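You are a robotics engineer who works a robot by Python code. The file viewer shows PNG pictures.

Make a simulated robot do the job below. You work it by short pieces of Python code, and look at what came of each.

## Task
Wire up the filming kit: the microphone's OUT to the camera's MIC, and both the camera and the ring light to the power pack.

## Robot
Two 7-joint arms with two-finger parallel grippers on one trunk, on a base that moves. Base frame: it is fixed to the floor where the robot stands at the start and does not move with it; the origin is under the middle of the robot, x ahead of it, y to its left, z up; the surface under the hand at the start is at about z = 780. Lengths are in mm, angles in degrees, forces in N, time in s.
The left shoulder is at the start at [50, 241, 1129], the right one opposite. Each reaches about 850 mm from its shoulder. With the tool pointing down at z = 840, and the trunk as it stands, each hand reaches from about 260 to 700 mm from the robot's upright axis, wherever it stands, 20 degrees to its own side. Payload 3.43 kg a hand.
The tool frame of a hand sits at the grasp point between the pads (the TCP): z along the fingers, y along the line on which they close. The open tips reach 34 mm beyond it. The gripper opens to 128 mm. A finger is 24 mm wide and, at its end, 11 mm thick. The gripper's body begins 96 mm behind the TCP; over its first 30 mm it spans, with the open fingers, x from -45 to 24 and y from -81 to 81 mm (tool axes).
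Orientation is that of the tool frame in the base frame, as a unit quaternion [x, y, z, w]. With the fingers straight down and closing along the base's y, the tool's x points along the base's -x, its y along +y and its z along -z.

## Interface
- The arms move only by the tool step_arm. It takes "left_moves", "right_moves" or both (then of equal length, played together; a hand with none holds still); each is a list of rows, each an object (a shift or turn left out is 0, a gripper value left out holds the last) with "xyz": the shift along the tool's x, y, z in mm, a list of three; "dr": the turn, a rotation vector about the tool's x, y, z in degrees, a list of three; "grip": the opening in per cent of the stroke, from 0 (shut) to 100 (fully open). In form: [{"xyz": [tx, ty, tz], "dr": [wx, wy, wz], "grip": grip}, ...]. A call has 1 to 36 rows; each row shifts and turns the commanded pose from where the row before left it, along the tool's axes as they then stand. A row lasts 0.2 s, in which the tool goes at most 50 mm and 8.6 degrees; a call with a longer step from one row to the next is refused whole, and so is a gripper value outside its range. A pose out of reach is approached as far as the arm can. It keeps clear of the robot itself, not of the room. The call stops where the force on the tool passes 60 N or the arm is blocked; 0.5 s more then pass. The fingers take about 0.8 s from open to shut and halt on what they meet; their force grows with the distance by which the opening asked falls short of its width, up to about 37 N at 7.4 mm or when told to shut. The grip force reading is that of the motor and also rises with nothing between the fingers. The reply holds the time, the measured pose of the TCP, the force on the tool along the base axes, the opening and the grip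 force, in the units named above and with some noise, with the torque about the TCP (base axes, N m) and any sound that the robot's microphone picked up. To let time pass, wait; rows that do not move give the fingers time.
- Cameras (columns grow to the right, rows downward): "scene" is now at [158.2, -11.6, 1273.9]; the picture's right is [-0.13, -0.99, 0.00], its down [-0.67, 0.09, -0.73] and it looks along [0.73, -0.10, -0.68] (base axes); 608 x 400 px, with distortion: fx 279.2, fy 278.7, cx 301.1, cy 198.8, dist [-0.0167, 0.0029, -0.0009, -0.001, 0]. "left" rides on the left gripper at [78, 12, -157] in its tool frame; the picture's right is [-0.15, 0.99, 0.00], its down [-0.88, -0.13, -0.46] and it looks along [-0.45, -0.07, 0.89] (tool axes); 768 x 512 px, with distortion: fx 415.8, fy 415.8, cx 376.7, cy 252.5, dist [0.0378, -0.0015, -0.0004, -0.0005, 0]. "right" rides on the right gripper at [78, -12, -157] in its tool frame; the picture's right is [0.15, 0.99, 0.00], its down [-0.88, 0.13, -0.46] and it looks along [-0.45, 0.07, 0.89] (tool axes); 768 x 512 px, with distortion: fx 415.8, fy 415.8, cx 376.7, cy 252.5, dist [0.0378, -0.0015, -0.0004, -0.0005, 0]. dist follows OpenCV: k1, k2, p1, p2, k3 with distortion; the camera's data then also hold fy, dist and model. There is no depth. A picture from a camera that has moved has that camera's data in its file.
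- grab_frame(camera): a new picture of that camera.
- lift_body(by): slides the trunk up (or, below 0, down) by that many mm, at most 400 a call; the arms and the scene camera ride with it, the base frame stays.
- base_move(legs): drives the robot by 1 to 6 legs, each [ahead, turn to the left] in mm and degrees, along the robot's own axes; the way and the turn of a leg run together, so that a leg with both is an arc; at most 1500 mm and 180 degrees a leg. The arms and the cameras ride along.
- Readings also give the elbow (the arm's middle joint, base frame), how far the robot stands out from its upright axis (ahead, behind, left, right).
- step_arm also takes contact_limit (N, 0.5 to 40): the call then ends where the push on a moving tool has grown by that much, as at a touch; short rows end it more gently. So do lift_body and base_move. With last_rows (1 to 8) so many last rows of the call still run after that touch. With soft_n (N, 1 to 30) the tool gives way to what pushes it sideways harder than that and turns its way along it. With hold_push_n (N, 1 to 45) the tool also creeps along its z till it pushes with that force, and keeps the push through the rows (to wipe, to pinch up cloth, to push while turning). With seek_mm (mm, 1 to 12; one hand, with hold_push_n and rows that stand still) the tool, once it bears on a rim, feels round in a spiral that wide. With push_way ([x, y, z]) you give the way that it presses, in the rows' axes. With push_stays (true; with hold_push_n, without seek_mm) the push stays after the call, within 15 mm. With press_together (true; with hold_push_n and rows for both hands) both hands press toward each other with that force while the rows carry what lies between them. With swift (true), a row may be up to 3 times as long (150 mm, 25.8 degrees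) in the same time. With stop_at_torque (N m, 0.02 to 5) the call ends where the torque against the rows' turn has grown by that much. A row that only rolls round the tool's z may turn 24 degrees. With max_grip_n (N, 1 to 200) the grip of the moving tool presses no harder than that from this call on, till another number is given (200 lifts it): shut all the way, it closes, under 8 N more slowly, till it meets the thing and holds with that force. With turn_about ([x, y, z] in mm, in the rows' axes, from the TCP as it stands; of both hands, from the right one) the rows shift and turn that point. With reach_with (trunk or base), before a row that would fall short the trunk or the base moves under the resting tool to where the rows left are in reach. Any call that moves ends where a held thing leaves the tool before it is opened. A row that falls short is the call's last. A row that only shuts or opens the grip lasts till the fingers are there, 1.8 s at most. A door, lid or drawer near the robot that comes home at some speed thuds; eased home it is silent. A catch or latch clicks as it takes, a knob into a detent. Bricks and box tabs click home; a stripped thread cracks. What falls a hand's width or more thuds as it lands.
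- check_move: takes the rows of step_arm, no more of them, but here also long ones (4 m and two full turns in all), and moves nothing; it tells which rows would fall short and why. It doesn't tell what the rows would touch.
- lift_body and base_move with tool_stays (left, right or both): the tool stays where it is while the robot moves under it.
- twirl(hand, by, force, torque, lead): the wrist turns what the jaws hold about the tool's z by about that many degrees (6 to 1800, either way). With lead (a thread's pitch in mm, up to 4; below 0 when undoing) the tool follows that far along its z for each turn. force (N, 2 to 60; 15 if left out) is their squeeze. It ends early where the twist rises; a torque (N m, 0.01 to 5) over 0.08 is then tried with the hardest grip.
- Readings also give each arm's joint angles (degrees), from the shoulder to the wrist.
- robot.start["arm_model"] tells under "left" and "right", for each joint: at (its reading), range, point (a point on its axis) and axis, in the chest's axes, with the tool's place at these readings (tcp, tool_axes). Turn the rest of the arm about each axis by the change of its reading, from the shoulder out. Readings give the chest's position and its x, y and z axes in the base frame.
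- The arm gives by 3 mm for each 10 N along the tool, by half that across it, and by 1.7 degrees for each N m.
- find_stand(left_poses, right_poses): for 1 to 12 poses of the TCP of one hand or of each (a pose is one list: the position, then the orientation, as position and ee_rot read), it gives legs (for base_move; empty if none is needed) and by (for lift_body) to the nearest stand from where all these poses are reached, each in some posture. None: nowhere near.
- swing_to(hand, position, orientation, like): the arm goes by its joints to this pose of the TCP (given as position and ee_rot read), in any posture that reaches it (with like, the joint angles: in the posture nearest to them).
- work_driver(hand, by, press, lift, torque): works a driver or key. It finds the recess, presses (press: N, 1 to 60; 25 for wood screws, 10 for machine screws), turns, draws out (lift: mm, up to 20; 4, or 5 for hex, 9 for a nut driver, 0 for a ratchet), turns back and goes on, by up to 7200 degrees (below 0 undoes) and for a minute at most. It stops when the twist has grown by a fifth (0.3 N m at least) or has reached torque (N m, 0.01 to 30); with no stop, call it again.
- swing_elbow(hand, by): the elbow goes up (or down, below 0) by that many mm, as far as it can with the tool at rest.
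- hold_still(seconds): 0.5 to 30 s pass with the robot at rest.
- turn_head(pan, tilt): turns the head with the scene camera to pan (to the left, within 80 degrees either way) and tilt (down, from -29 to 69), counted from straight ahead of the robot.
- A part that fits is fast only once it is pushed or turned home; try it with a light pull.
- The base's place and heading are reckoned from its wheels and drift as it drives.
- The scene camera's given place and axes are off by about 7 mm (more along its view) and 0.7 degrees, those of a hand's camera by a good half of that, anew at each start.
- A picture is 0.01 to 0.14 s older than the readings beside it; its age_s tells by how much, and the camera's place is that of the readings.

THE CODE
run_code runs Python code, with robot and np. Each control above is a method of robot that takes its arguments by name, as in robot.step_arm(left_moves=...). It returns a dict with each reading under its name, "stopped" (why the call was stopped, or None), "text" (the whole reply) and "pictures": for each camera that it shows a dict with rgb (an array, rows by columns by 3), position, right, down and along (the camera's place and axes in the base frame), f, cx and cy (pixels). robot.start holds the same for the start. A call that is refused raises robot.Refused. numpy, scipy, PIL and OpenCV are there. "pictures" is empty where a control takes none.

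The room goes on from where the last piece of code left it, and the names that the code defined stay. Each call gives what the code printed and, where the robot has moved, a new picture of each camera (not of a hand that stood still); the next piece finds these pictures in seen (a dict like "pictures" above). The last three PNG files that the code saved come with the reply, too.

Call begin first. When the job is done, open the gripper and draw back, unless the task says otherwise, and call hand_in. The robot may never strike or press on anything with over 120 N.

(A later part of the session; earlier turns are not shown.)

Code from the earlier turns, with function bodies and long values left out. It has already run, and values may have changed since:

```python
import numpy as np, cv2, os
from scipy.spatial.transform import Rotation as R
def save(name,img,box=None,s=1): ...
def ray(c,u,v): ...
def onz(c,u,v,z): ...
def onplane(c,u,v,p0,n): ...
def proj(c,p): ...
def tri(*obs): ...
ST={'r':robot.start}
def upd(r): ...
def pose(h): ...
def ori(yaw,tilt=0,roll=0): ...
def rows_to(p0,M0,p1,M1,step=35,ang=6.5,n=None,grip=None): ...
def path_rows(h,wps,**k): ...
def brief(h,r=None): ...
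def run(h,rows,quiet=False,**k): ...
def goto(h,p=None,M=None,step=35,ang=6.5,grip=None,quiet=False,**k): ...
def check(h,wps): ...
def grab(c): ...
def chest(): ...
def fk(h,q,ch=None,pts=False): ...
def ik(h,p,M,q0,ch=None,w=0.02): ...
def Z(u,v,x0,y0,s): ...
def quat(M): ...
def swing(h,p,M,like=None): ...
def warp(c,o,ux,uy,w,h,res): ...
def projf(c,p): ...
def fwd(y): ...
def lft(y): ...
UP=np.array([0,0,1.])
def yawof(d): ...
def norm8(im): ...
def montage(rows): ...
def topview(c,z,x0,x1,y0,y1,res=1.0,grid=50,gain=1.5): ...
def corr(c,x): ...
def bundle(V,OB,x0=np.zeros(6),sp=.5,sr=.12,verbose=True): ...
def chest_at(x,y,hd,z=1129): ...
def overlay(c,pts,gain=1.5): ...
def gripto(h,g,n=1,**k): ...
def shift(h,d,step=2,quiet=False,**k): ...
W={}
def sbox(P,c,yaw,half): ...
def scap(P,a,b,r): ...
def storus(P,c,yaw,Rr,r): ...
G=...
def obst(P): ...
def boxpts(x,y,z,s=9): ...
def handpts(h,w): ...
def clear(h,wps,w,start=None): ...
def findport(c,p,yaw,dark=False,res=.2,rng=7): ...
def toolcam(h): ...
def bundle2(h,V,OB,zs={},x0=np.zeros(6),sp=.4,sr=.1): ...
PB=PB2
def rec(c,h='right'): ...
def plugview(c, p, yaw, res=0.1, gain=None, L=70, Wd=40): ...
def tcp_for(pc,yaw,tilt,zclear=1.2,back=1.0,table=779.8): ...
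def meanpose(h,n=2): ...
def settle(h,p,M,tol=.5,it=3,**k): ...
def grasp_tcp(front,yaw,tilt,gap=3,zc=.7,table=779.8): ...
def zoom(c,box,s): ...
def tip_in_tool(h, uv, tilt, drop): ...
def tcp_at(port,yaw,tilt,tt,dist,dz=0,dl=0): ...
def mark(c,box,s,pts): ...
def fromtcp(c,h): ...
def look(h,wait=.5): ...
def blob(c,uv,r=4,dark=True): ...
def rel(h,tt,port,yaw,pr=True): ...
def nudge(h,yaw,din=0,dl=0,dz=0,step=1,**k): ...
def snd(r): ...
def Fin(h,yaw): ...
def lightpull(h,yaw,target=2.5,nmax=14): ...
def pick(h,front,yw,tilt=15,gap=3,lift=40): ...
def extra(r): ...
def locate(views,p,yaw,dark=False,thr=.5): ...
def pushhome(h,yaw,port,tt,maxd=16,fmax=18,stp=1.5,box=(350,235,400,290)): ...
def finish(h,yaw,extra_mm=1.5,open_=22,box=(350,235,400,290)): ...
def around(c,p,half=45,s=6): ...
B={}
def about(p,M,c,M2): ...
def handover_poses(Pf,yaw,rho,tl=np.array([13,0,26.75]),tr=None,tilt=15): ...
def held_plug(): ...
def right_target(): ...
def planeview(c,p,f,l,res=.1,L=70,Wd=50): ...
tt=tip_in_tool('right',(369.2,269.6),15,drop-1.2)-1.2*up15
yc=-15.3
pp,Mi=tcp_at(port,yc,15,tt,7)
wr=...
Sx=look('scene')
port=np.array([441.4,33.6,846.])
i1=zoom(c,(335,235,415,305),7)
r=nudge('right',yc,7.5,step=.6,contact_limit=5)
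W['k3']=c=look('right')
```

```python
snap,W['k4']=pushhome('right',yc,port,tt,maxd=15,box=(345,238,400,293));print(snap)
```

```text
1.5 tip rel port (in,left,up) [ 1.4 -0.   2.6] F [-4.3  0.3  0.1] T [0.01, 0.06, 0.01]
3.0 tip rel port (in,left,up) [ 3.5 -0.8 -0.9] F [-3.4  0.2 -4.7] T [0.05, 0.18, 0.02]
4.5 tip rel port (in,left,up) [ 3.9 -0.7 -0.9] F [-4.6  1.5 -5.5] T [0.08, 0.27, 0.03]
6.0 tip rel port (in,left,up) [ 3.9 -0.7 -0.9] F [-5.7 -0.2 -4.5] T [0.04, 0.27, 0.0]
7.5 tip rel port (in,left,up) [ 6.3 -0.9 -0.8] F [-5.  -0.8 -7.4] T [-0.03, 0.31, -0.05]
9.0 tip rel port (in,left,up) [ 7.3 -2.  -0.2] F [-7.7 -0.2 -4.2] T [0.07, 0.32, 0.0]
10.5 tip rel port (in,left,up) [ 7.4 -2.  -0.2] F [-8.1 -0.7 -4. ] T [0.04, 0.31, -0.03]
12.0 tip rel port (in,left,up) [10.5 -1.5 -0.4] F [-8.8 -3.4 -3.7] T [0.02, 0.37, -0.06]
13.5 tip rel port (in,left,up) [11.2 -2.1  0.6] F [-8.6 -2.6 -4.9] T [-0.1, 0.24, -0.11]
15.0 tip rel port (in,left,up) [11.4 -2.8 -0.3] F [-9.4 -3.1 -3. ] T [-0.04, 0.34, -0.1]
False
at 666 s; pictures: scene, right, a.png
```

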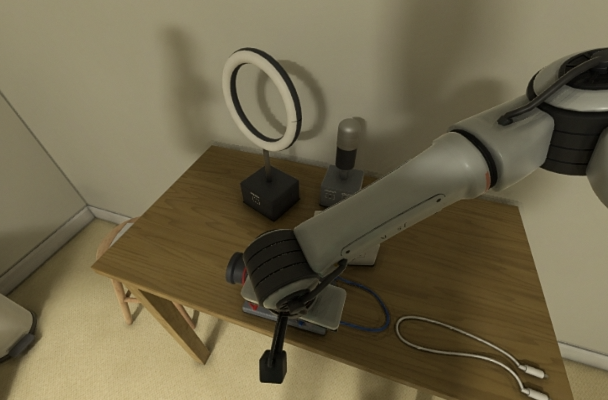

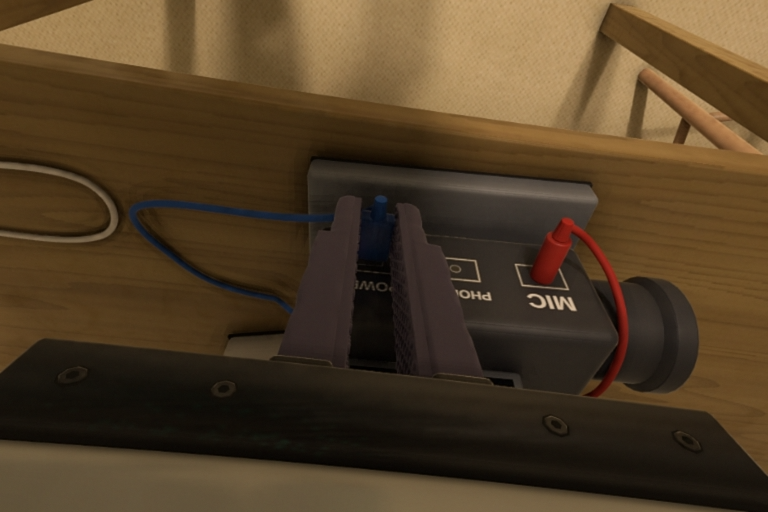

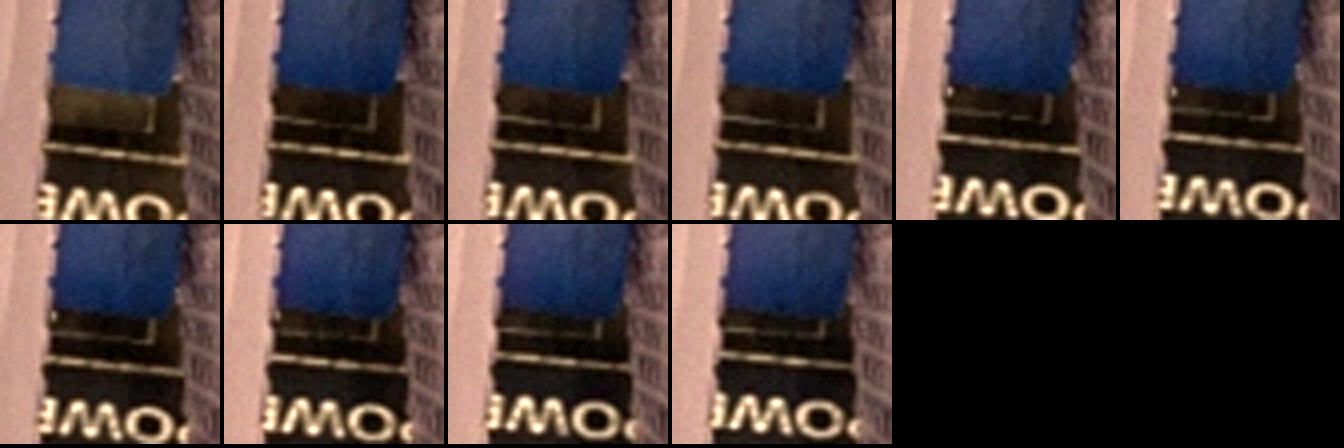

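```python
def Fv(h,yaw):
    r=upd(robot.hold_still(seconds=.6));F=np.array(r.get(h+'_mean force',r[h+'_contact_force']));return np.array([F@fwd(yaw),F@lft(yaw),F[2]])
nudge('right',yc,-3,-.8,-1.2,step=.7);print(Fv('right',yc))
W['k5']=c=look('right',0);rel('right',tt,port,yc)
for k,pts in(('k3',[(316,161),(584,193)]),('k4',[(314,158),(594,183)])):
    a,b=[onz(W[k],*uv,781) for uv in pts];print(k,a,b,yawof(b-a)-90)
save('a',montage([[topview(W[k],798,390,480,-10,180,.2,10)] for k in('k2','k5')]))
```

```text
[-6.1 -2.3 -1.8]
tip rel port (in,left,up) [11.7 -2.9 -0.3] F [-5.4 -2.9 -1.6] T [-0.01, 0.21, -0.09]
k3 [414.2   1.3 781. ] [455.1 163.9 781. ] -14.118036437834505
k4 [418.8  -4.3 781. ] [454.1 161.3 781. ] -12.047631894439363
at 668 s; pictures: scene, a.png
```

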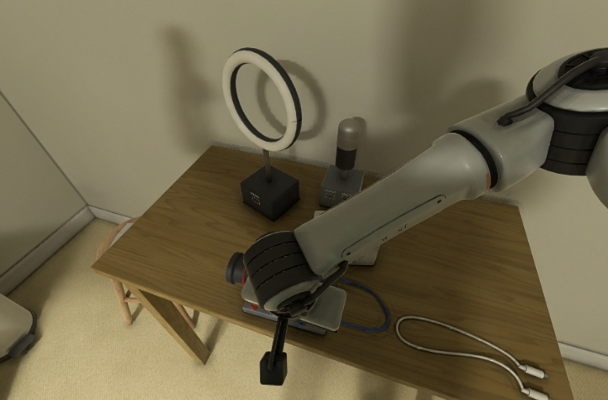

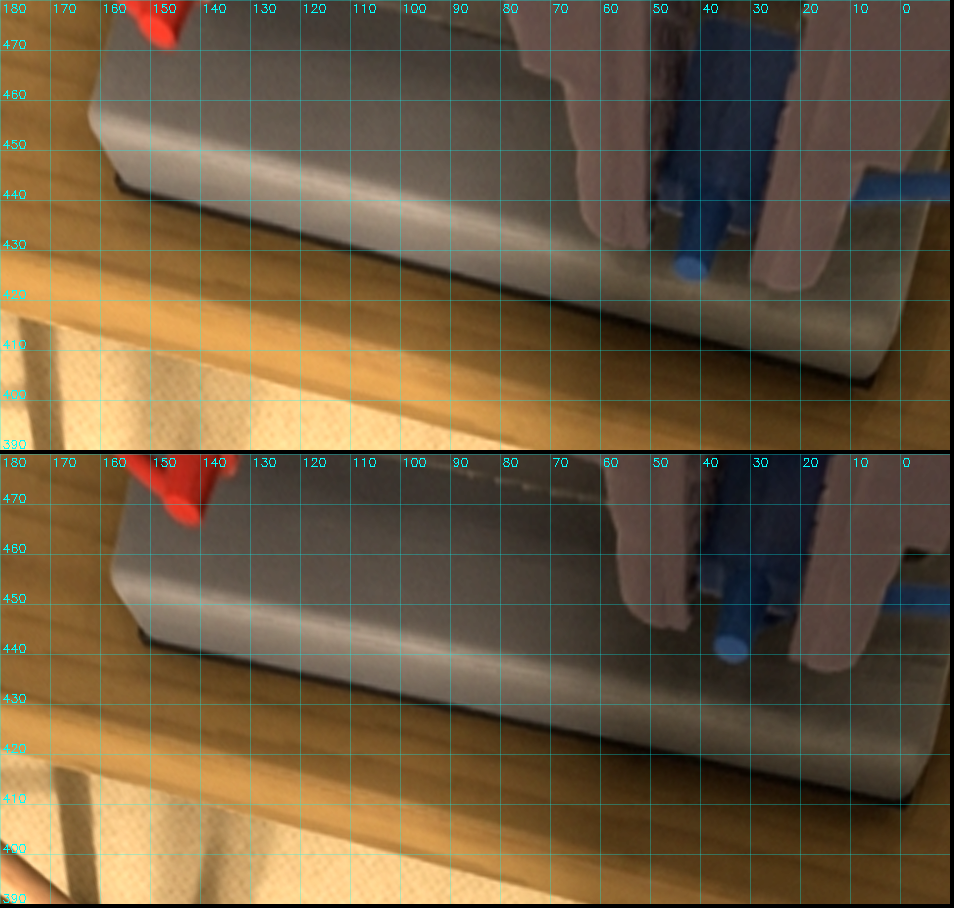

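```python
yc=-12.3
p,M=pose('right');cpt=p+M@tt-5*fwd(yc);Rz=R.from_euler('z',2.8,degrees=True).as_matrix()
run('right',rows_to(p,M,cpt+Rz@(p-cpt)-2*fwd(yc)-.7*lft(yc)-.5*UP,Rz@M,n=5));F=Fv('right',yc);print(F)
G['cam']=G['cam']+[4,-4,0]
rear=np.array([447.5,29.5,0])+70*fwd(yc)+14*lft(yc)
Mb=ori(yc+90,0,12)
tipb=rear+16*fwd(yc)+[0,0,860];pb=tipb-34*Mb[:,2];print(rear,pb)
wl=[([540,300,1080],ori(50,0)),(pb+[25,60,130],Mb),(pb+[15,0,100],Mb),(pb+[6,0,0],Mb)]
clear('left',wl,0);check('left',wl)
def handcloud(h,p,M,w): return np.vstack([p+X@M.T for X in handpts(h,w).values()])
from scipy.spatial import cKDTree
print('hand-hand',cKDTree(handcloud('right',*pose('right'),16)).query(handcloud('left',pb,Mb,0))[0].min())
```

```text
right p [420.5  35.5 872.2] yaw -12.7 tilt 14.4 roll -0.1 F [-1.3, -0.2, -3.5] w 16.0 gf 37.2 q [  96.    9. -115.  114. -107.   75.  -49.] stop None
[-2.4 -1.  -3. ]
[518.9  28.3   0. ] [541.4  23.4 893.3]
clear: [(10.8, 'fing', 'cam', 3), (21.0, 'fing', 'pack', 3), (30.7, 'body', 'ring', 2)]
every row is in reach
hand-hand 47.16706406684046
at 669 s; pictures: scene
```

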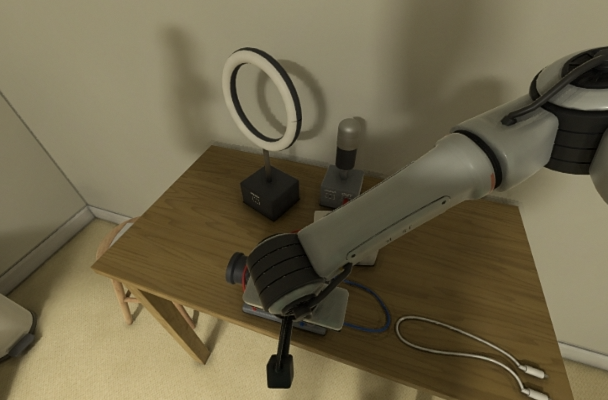

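```python
nudge('right',yc,0,-.3,-1.2,step=.6);print(Fv('right',yc))
wl=[([520,280,1070],ori(55,0)),(pb+[5,50,115],ori(yc+90,0,5)),(pb+[8,0,95],Mb),(pb+[4,0,0],Mb)]
clear('left',wl,0)
r=run('left',path_rows('left',wl[:3],step=15,ang=4,grip=0))
if not r['stopped']:
    B['s0']=look('left')
    r=goto('left',*wl[3],step=4,contact_limit=3)
if not r['stopped']:
    r=nudge('left',yc,-20,step=.8,contact_limit=2.5);print(r['stopped']);brief('left')
    print('left',Fv('left',yc),'right',Fv('right',yc))
```

```text
[-4.5 -1.4 -0.4]
clear: [(8.8, 'fing', 'cam', 3), (23.0, 'fing', 'pack', 3)]
left p [551.2  24.1 986.3] yaw 77.8 tilt 0.2 roll 12.4 F [0.1, 0.8, -0.5] w 0.0 gf 26.9 q [ 93. -12. -93.  42. -79. 100. -56.] stop None
left p [545.3  23.7 894.5] yaw 77.9 tilt -0.3 roll 12.2 F [0.2, -1.2, 1.2] w 0.0 gf 26.5 q [ 84. -12. -97.  43. -83.  92. -57.] stop None
stopped in row 19 (left hand): the force on the tool changed by as much as was asked; the commanded pose now lies on the row's line, as far along as the tool got
left p [533.1  25.7 893.6] yaw 77.9 tilt -0.1 roll 12.1 F [0.4, 0.5, -0.2] w 0.0 gf 26.8 q [ 84.  -9. -97.  50. -83.  91. -53.] stop stopped in row 19 (left hand): the force on the tool changed by as much as was asked; the commanded pose now lies on the row's line, as far along as the tool got
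left [ 0.4  0.1 -0.6] right [-0.5 -0.2  0. ]
at 689 s; pictures: scene, left
```

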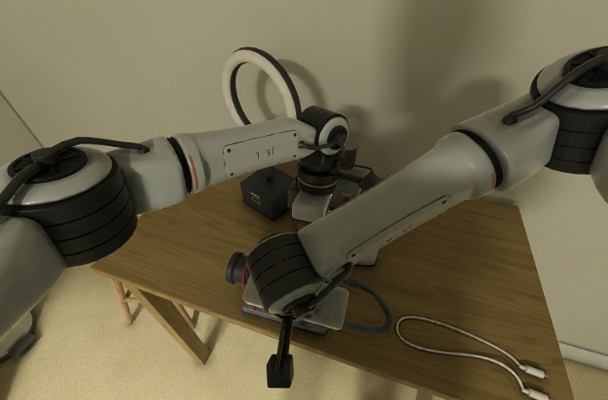

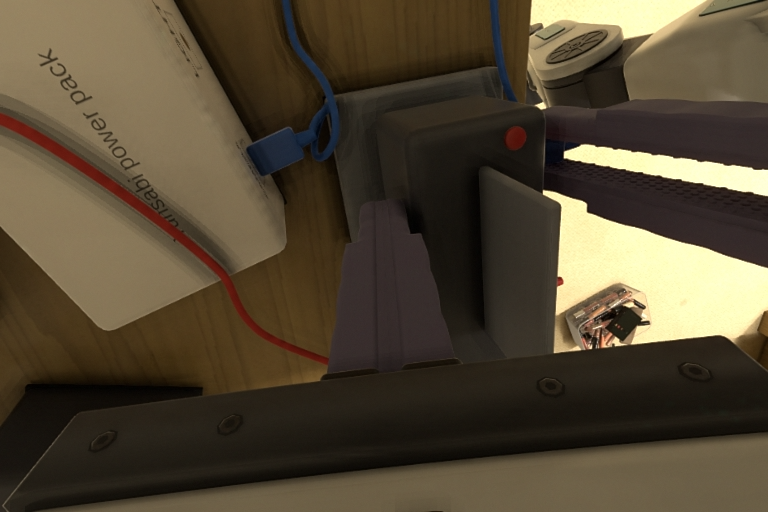

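```python
for i in range(5):
    nudge('left',yc,-1,step=.5);F=Fv('left',yc);print('left',F)
    if F[0]>3.5: break
ims=[];snap=False
for i in range(12):
    r=nudge('right',yc,1.5,step=.5);hd=str(r.get('heard',''))
    F=Fv('right',yc);hd+=str(ST['r'].get('heard','')) if 'heard' in ST['r']['text'] else ''
    Fl=np.array(ST['r']['left_contact_force'])@fwd(yc);print(i,F,'left %.1f'%Fl,hd)
    c=look('right',0);ims.append(zoom(c,(345,238,400,293),4))
    if 'snap' in hd: snap=True;break
    if F[0]<-20 or r['stopped']: break
    if abs(F[2])>2.5 or abs(F[1])>2.5: nudge('right',yc,0,np.clip(F[1]*.2,-.8,.8),np.clip(F[2]*.2,-.8,.8))
save('a',montage([ims[i:i+6] for i in range(0,len(ims),6)]));print(snap)
```

```text
left [2.1 0.6 1.9]
left [ 5.4 -0.3  1.8]
0 [-2.9 -0.4  0.7] left 5.9 
1 [-6.   0.   0.7] left 4.5 
2 [-9.4 -0.6  1.4] left 6.4 
3 [-10.6  -1.8   1.4] left 7.2 
{'heard': 'snap'}
4 [-8.3 -0.5  0.3] left 6.0 snap
True
at 698 s; pictures: scene, right, a.png
```

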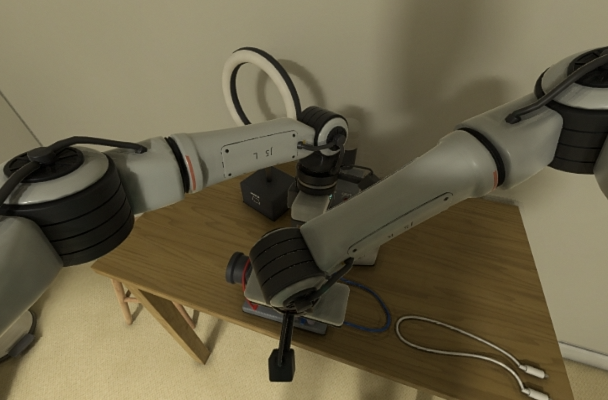

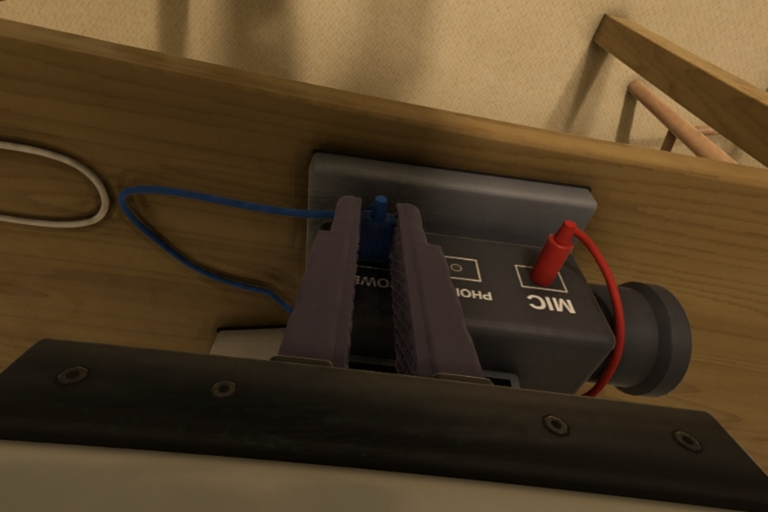

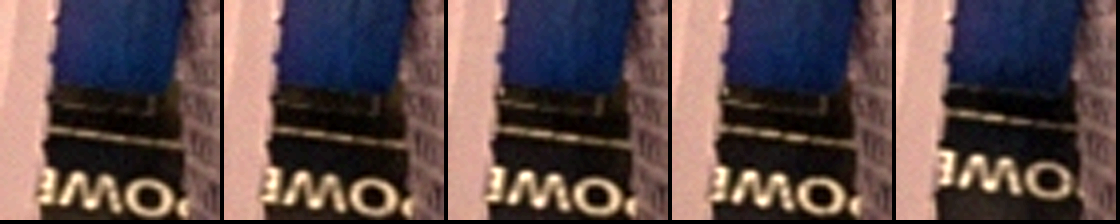

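```python
nudge('right',yc,2.5,step=.5);print('seat',Fv('right',yc));i0=look('right',0)
nudge('right',yc,-3,step=.5);print('eased',Fv('right',yc))
nudge('left',yc,10,step=1)
r=run('left',path_rows('left',[(pb+[8,0,110],Mb)],step=6),contact_limit=4)
r=run('left',path_rows('left',[(pb+[0,60,135],ori(yc+90,0,5)),([500,300,1090],ori(50,0)),([430,480,1120],ori(25,0))],step=20))
finish('right',yc,.5,20,box=(345,238,400,293))
p,M=pose('right')
wp2=[(p-30*M[:,2],M),(p-30*M[:,2]+[-10,0,45],M),([430,-70,960],ori(5,15))]
clear('right',wp2,26)
run('right',path_rows('right',wp2[:2],step=5),contact_limit=3)
run('right',path_rows('right',wp2[2:],step=15))
W['k9']=look('right')
save('b',zoom(W['k9'],(400,100,700,330),4))
```

```text
seat [-10.9  -0.5   1.1]
eased [-5.7  0.3 -2.1]
left p [ 550.7   21.9 1004.5] yaw 77.8 tilt -0.2 roll 11.7 F [-0.8, 0.2, -0.1] w 0.0 gf 26.9 q [ 94. -12. -91.  44. -79. 101. -55.] stop None
left p [ 431.8  480.6 1123. ] yaw 24.8 tilt 0.1 roll 0.3 F [0.5, -0.4, 0.8] w 0.0 gf 27.1 q [ 105.   66.  -82.   90.  -84.  112. -138.] stop None
seat force -5.91369015956054
pull forces [-6.7, -4.7, -3.7, -4.2, -3.0, -3.0, -0.2, 3.2]
rest -2.3801519214204805
right p [425.2  33.1 870.8] yaw -12.5 tilt 14.3 roll 0.1 F [-1.4, 1.7, -0.3] w 25.8 gf 0.1 q [  96.   10. -116.  114. -107.   74.  -50.] stop None
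clear: [(4.0, 'fing', 'cam', 0)]
right p [407.7  36.3 946.4] yaw -12.4 tilt 14.3 roll 0.1 F [-1.1, 0.7, -0.4] w 25.8 gf 0.0 q [ 103.   11. -107.  119.  -97.   80.  -50.] stop None
right p [430.5 -69.6 960.9] yaw 5.0 tilt 14.8 roll -0.1 F [-0.2, 0.7, 0.4] w 25.8 gf 0.1 q [ 108.   37. -112.  135. -102.   76.  -77.] stop None
at 731 s; pictures: scene, right, left, a.png, b.png
```

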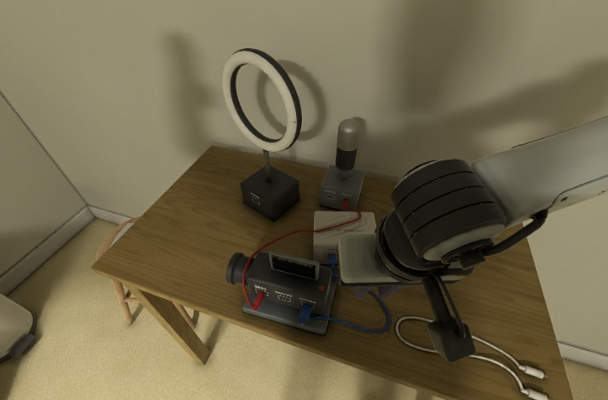

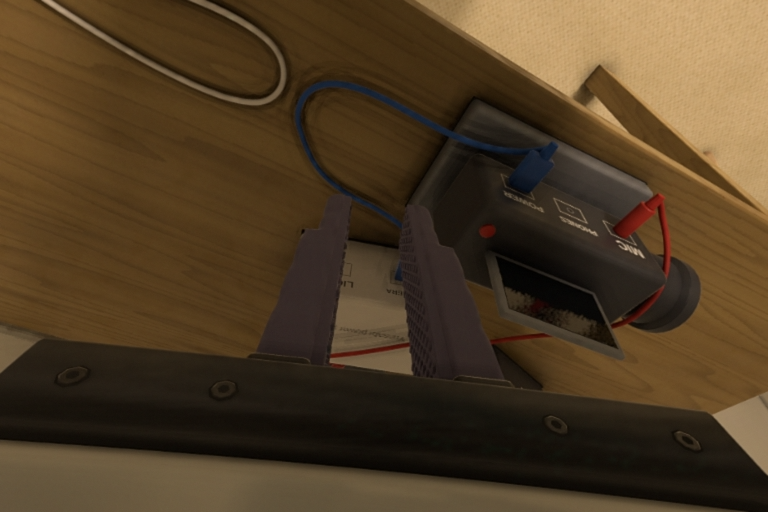

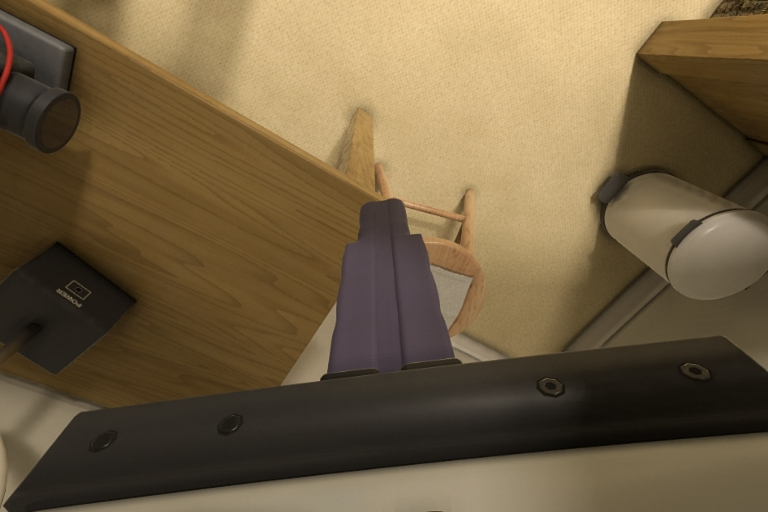

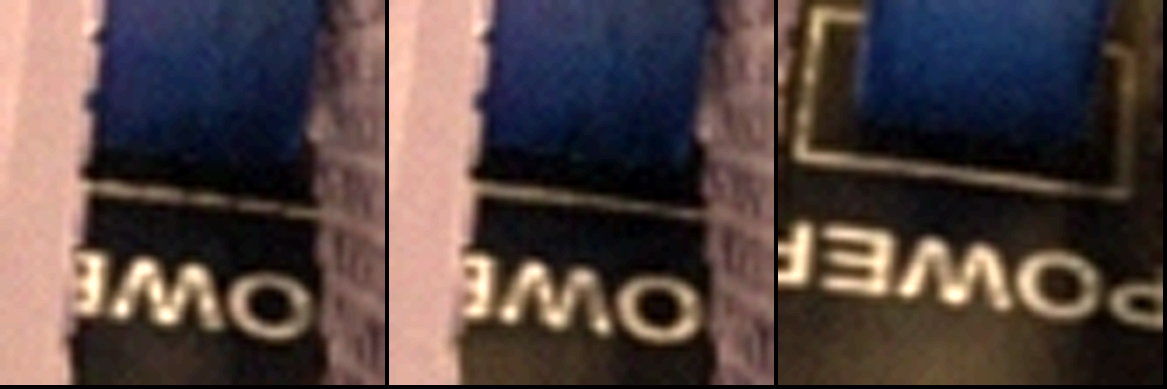

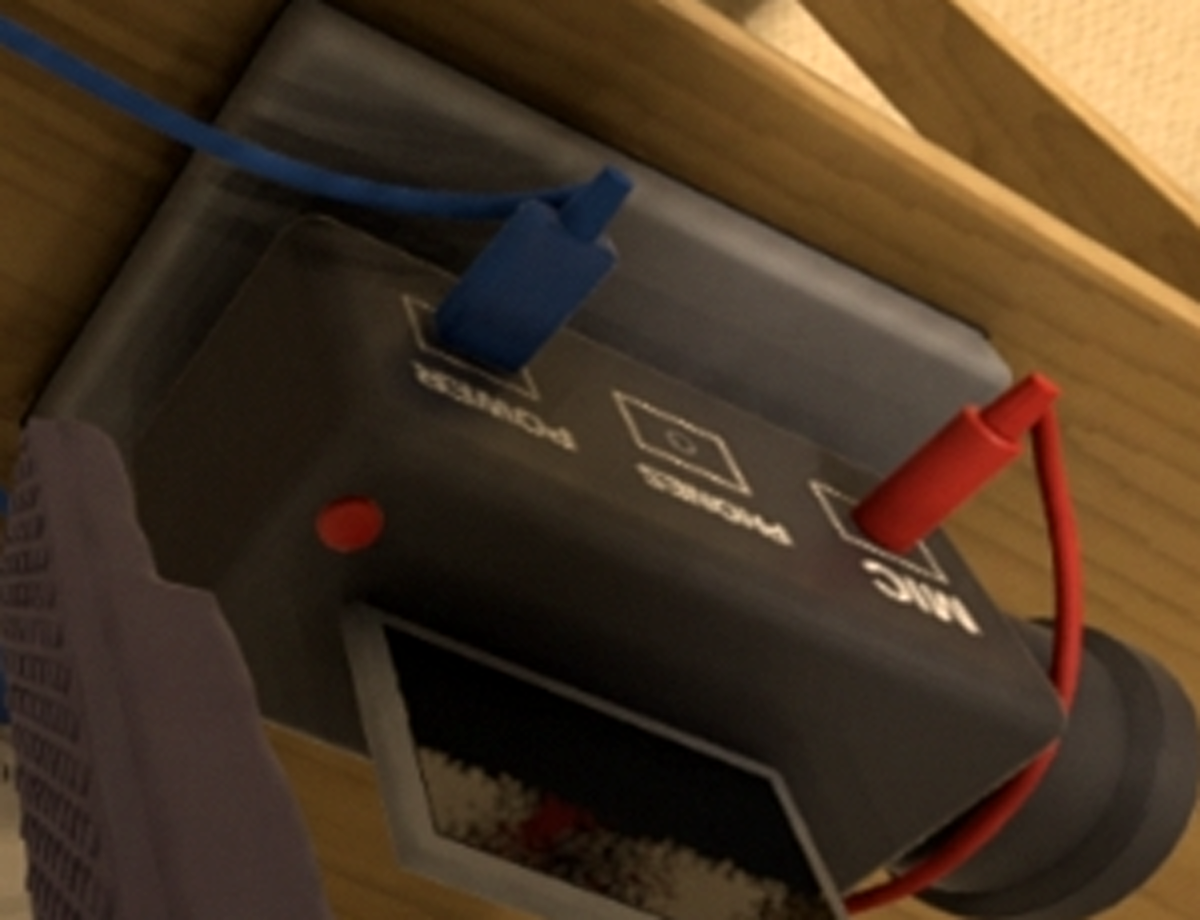

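```python
goto('right',[480,-200,1000],ori(-30,15),step=20)
r=upd(robot.base_move(legs=[[-30,-10]]));print(r['stopped'],r['robot x, y, heading'])
r=upd(robot.lift_body(by=-55));print(r['stopped'],r['chest position']);brief('right');brief('left')
yw=-108;front=np.array([373.5,-380,786.3]);Mp=ori(yw,15);pt=grasp_tcp(front,yw,15)
wps=[([410,-320,930],ori(-75,15)),(pt+[0,0,24],Mp)]
clear('right',wps,28);check('right',wps+[(pt,Mp)])
run('right',path_rows('right',wps,step=20,grip=22))
W['e1']=look('right')
save('a',plugview(W['e1'],front,yw))
```

```text
right p [ 478.4 -201.4 1000.2] yaw -30.2 tilt 14.8 roll 0.0 F [0.1, 0.4, 0.1] w 25.8 gf 0.1 q [ 117.   60. -114.  132.  -95.   85.  -70.] stop None
None [26.7, -0.6, -0.3]
None [26.1, -0.4, 1150.1]
right p [ 405.8 -273.7  944.8] yaw -40.1 tilt 14.8 roll -0.1 F [0.3, -0.5, -0.6] w 25.8 gf 0.1 q [ 116.   60. -114.  132.  -95.   86.  -70.] stop None
left p [ 478.   405.9 1066.8] yaw 14.9 tilt 0.0 roll 0.2 F [0.3, -0.1, -0.1] w 0.0 gf 26.8 q [ 104.   66.  -81.   90.  -84.  112. -138.] stop None
clear: [(24.5, 'fing', 'table', 1)]
every row is in reach
right p [ 380.8 -357.4  838.3] yaw -108.2 tilt 15.0 roll -0.2 F [-0.2, -0.5, -1.0] w 27.9 gf 0.1 q [ 104.   65. -122.  120. -100.   84.  -17.] stop None
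at 739 s; pictures: scene, right, left, a.png
```

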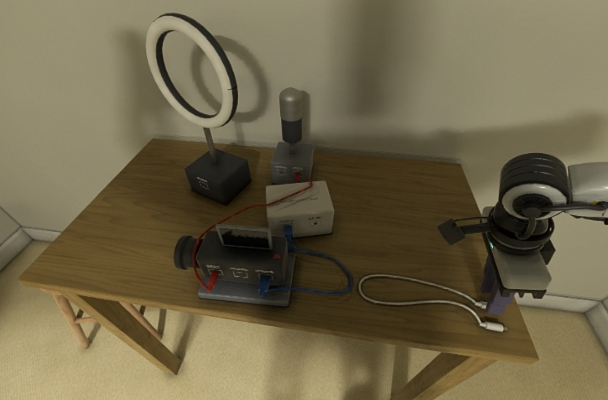

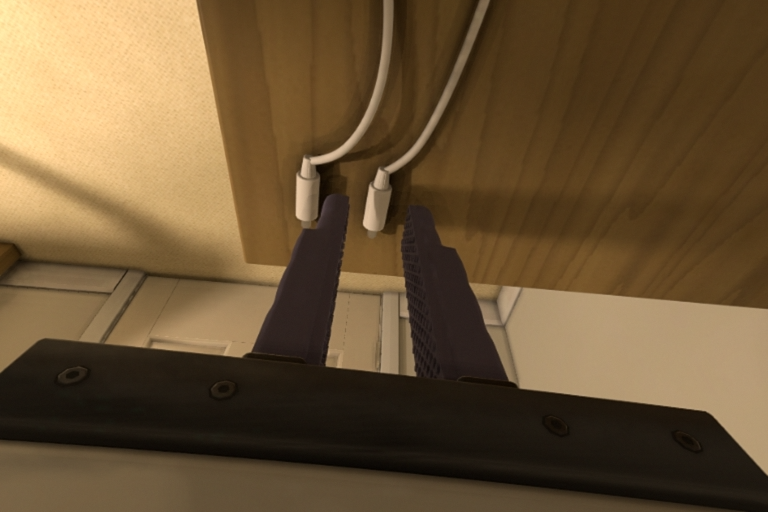

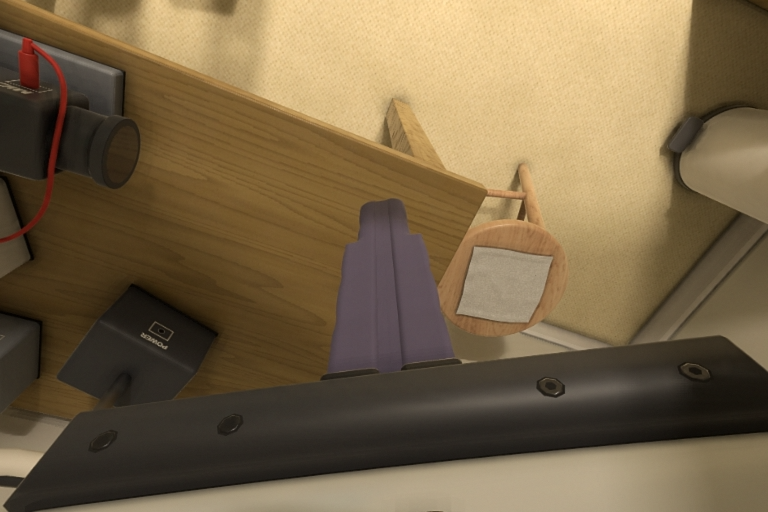

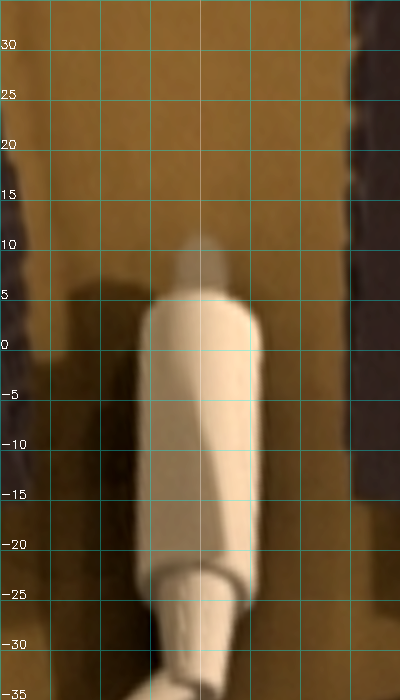

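```python
front=front+1.3*fwd(yw);yw=-108.6
GA=pick('right',front,yw)
```

```text
touch [ 381.  -358.2  816.8] [0.4 0.9 0.4] True
right p [ 381.  -358.2  816.9] yaw -108.7 tilt 14.9 roll 0.3 F [-0.5, -0.1, 0.6] w 10.5 gf 37.5 q [ 102.   63. -125.  119. -102.   81.  -15.] stop None
right p [ 381.6 -359.9  856.1] yaw -108.5 tilt 14.9 roll 0.5 F [-1.2, 0.4, -0.4] w 10.5 gf 37.0 q [ 107.   66. -122.  121.  -98.   86.  -17.] stop None
at 748 s; pictures: scene, right, a.png
```

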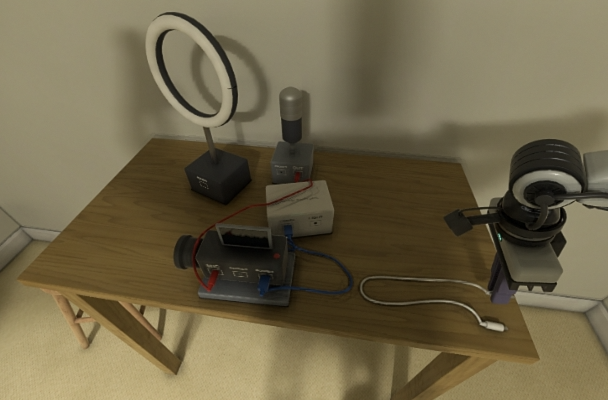

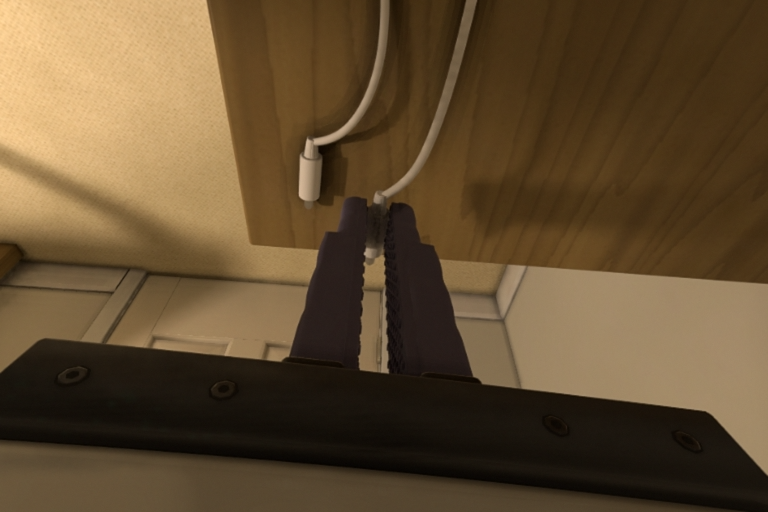

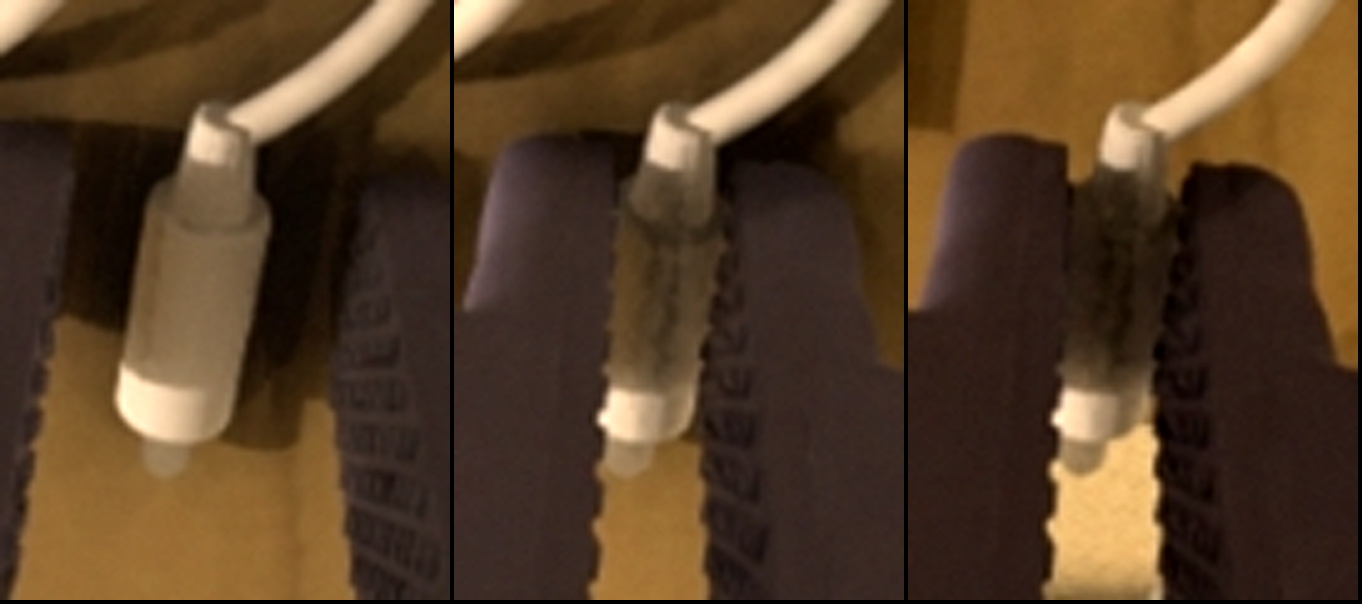

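```python
tt=tip_in_tool('right',(369.1,263.2),15,30.4);print(tt,ori(0,15)@tt)
yp=1.8;port=np.array([576.7,-78,825.5]);pp,Mi=tcp_at(port,yp,15,tt,6)
wr=[([520,-400,890],ori(-90,15)),([660,-370,920],ori(-55,15)),([640,-270,940],ori(-20,15)),([545,-150,900],Mi),(pp+[-5,-25,12],Mi),(pp,Mi),(pp+16*fwd(yp),Mi)]
clear('right',wr,11);r=check('right',wr)
if 'every row' in r['text']:
    r=run('right',path_rows('right',wr[:2],step=10,ang=4),contact_limit=3);Sa=look('scene')
    r=run('right',path_rows('right',wr[2:4],step=9,ang=4),contact_limit=3);W['n0']=look('right')
    save('a',Sa,(240,150,560,380),3)
```

```text
[-25.7   0.2  38.4] [ 34.7   0.2 -30.4]
clear: [(2.6, 'fing', 'pack', 6), (14.5, 'body', 'cam', 5), (35.1, 'fing', 'cam', 5)]
every row is in reach
right p [ 658.7 -368.4  920.8] yaw -55.1 tilt 14.7 roll 0.0 F [-0.8, 0.3, 0.1] w 10.5 gf 36.7 q [ 101.   34. -112.   57.  -88.   78. -102.] stop None
right p [ 544.5 -150.1  898.4] yaw 1.8 tilt 14.7 roll -0.1 F [-0.2, -0.3, 0.5] w 10.5 gf 36.2 q [ 102.   34. -110.  101.  -96.   69. -114.] stop None
at 773 s; pictures: scene, right, a.png
```

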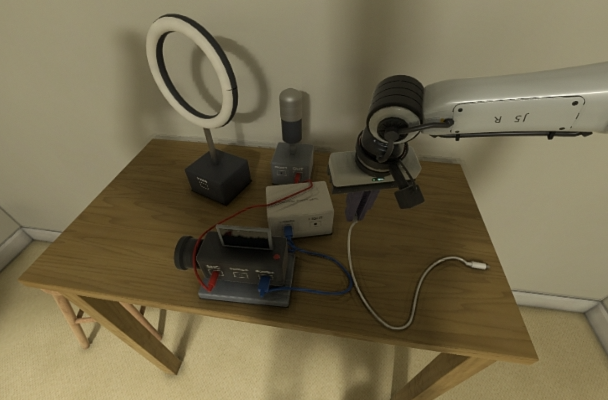

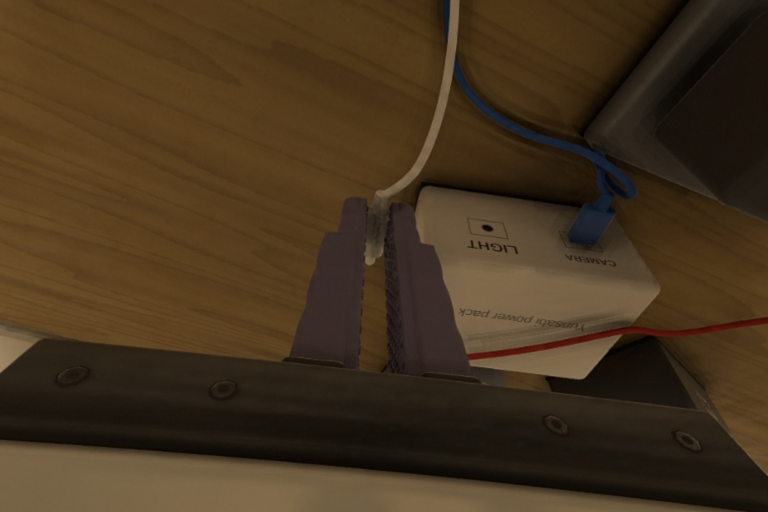

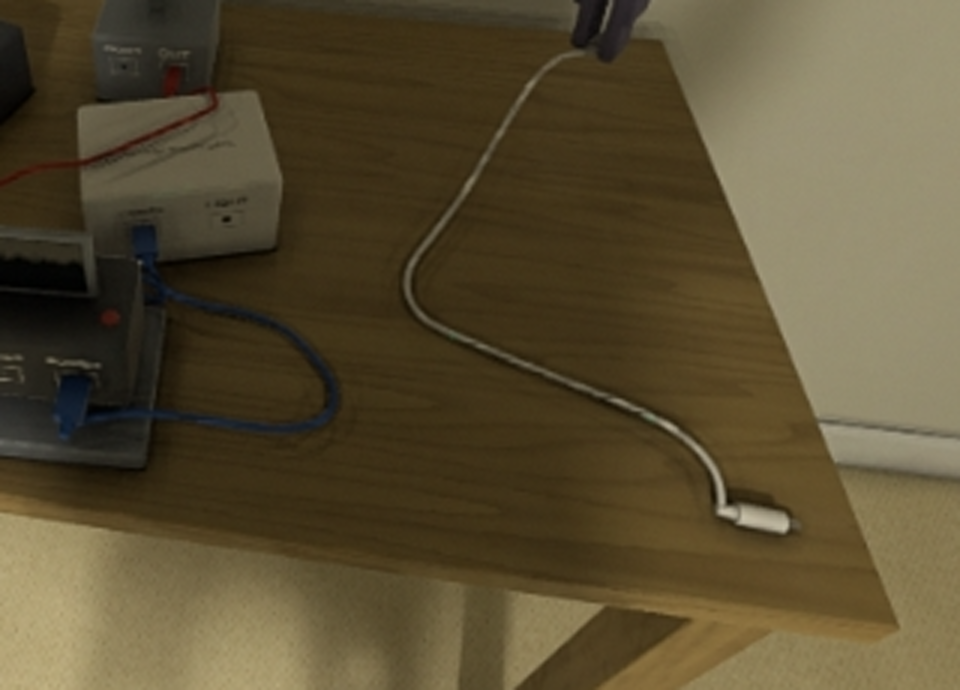

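```python
r=goto('right',*wr[4],step=5,contact_limit=3);W['n1']=look('right')
r=goto('right',*wr[5],step=3,contact_limit=3);W['n2']=c=look('right')
locate(['n0','n1','n2'],port,yp,True,.3)
p,M=c['tcp'];o=rel('right',tt,port,yp);tipw=p+M@tt
save('a',mark(c,(330,220,420,310),10,[(port,(0,255,0)),(tipw,(255,0,0)),(tipw-o[0]*fwd(yp),(0,100,255))]))
```

```text
right p [ 532.  -106.3  867.8] yaw 1.7 tilt 14.7 roll -0.1 F [-0.2, 0.5, 0.0] w 10.5 gf 36.7 q [ 100.   27. -112.  100.  -99.   67. -106.] stop None
right p [536.6 -78.8 856.8] yaw 1.6 tilt 15.3 roll -0.1 F [0.4, -0.2, -0.1] w 10.5 gf 36.6 q [  98.   22. -111.   97. -100.   67. -104.] stop None
  n0 off (left,up) 0.8 -2.8 score 0.55
  n1 off (left,up) 3.8 -2.0 score 0.25
  n2 off (left,up) 4.8 5.8 score 0.16
tip rel port (in,left,up) [-5.3  0.6  1. ] F [0.4 0.3 0.7] T [-0.02, 0.0, -0.02]
at 779 s; pictures: scene, right, a.png
```

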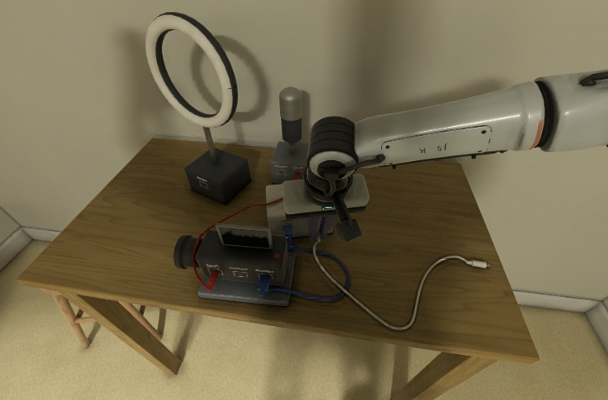

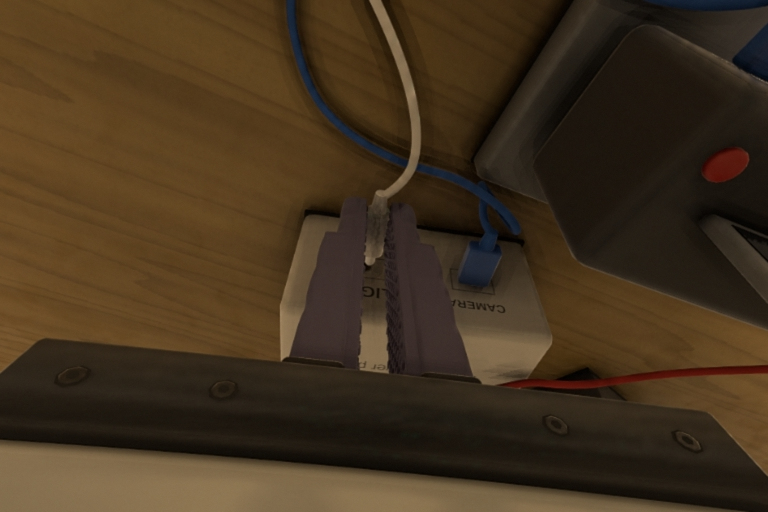

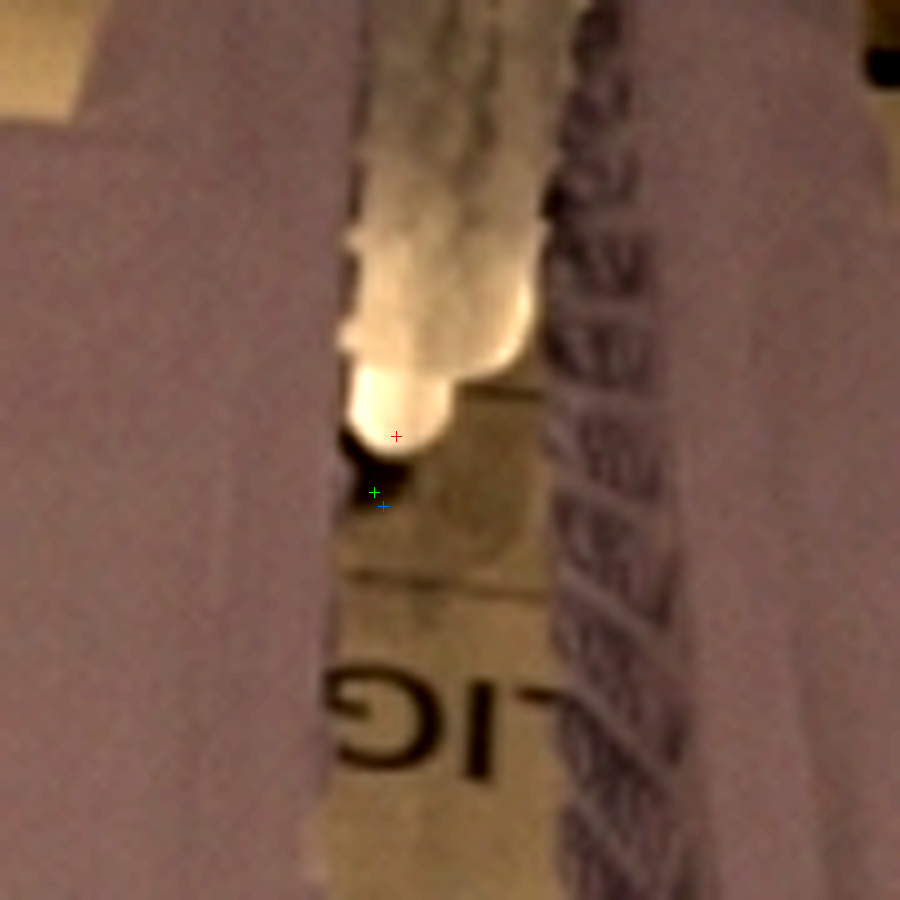

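```python
port=np.array([575.3,-79.1,825.3])
nudge('right',yp,0,-1.7,-1.4)
c=look('right');i1=zoom(c,(345,235,400,290),9)
r=nudge('right',yp,7.5,step=.6,contact_limit=5);print(r['stopped'])
W['n3']=c=look('right');rel('right',tt,port,yp)
save('a',montage([[i1,zoom(c,(345,235,400,290),9)]]))
```

```text
None
tip rel port (in,left,up) [2.8 0.2 0. ] F [-3.5  0.7  1.4] T [-0.02, 0.02, 0.03]
at 784 s; pictures: scene, right, a.png
```

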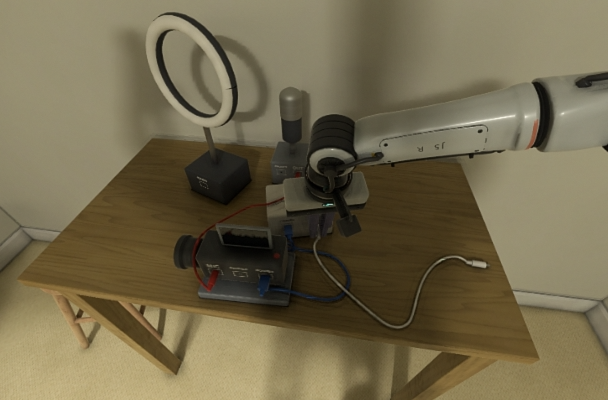

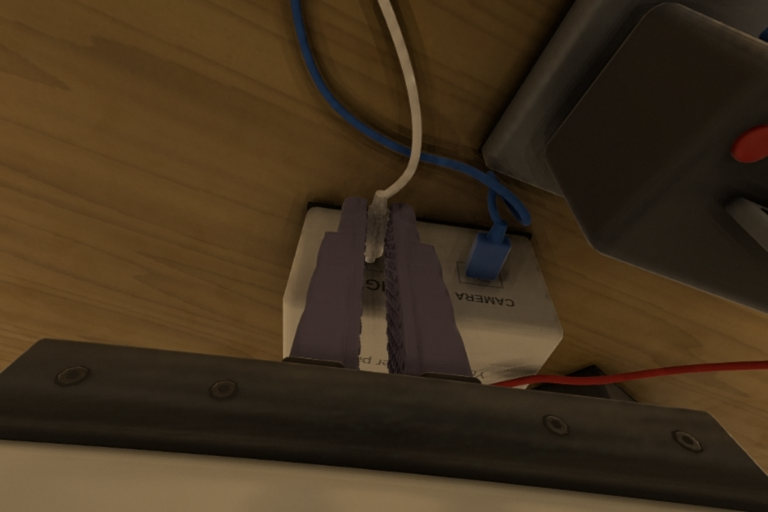

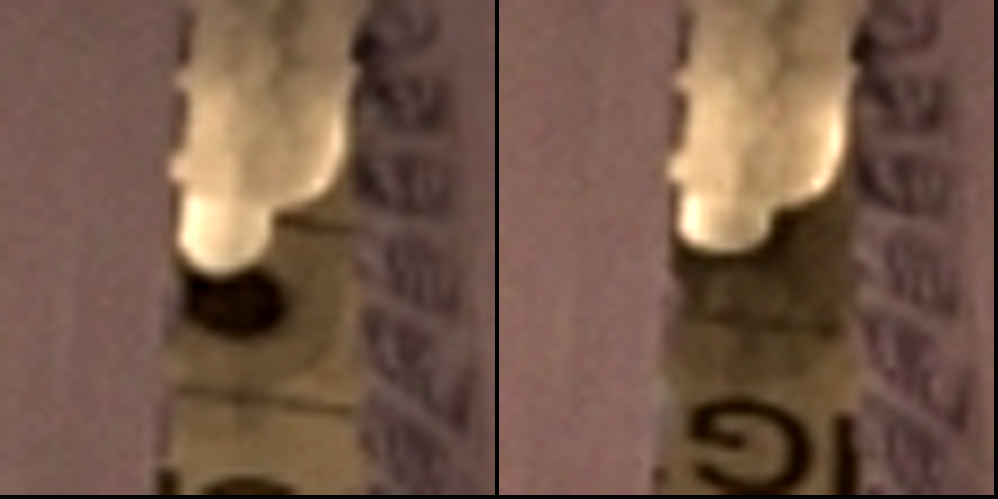

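```python
def pushhome2(h,yaw,port,tt,n=10,box=(345,232,400,287)):
    ims=[];snap=False
    for i in range(n):
        r=nudge(h,yaw,1.5,step=.5);hd=str(r.get('heard',''))
        r2=upd(robot.hold_still(seconds=.6));hd+=str(r2.get('heard',''))
        F=np.array(r2.get(h+'_mean force',r2[h+'_contact_force']));F=np.array([F@fwd(yaw),F@lft(yaw),F[2]])
        print(i,F,rel(h,tt,port,yaw,False),hd)
        c=look(h,0);ims.append(zoom(c,box,4))
        if 'snap' in hd: snap=True;break
        if F[0]<-18 or r['stopped']: break
        if abs(F[2])>2.5 or abs(F[1])>2.5:
            r=nudge(h,yaw,0,np.clip(F[1]*.2,-.8,.8),np.clip(F[2]*.2,-.8,.8))
            if 'snap' in str(r.get('heard','')): snap=True;break
    save('a',montage([ims[i:i+6] for i in range(0,len(ims),6)]))
    return snap
print(pushhome2('right',yp,port,tt,9))
```

```text
0 [-4.8  0.6  2.6] [ 4.1  0.8 -0.8] 
1 [-6.5  0.3  1.3] [ 4.4  2.  -0.9] 
2 [-7.8  0.5  1.9] [ 4.5  1.8 -0.9] 
3 [-8.7  0.6  1.9] [ 5.7  1.4 -0.6] 
4 [-10.7   0.4   2.9] [ 6.9  0.7 -0.4] 
{'heard': 'snap'}
5 [-7.9 -0.2  0.1] [8.9 0.9 0.2] snap
True
at 793 s; pictures: scene, right, a.png
```

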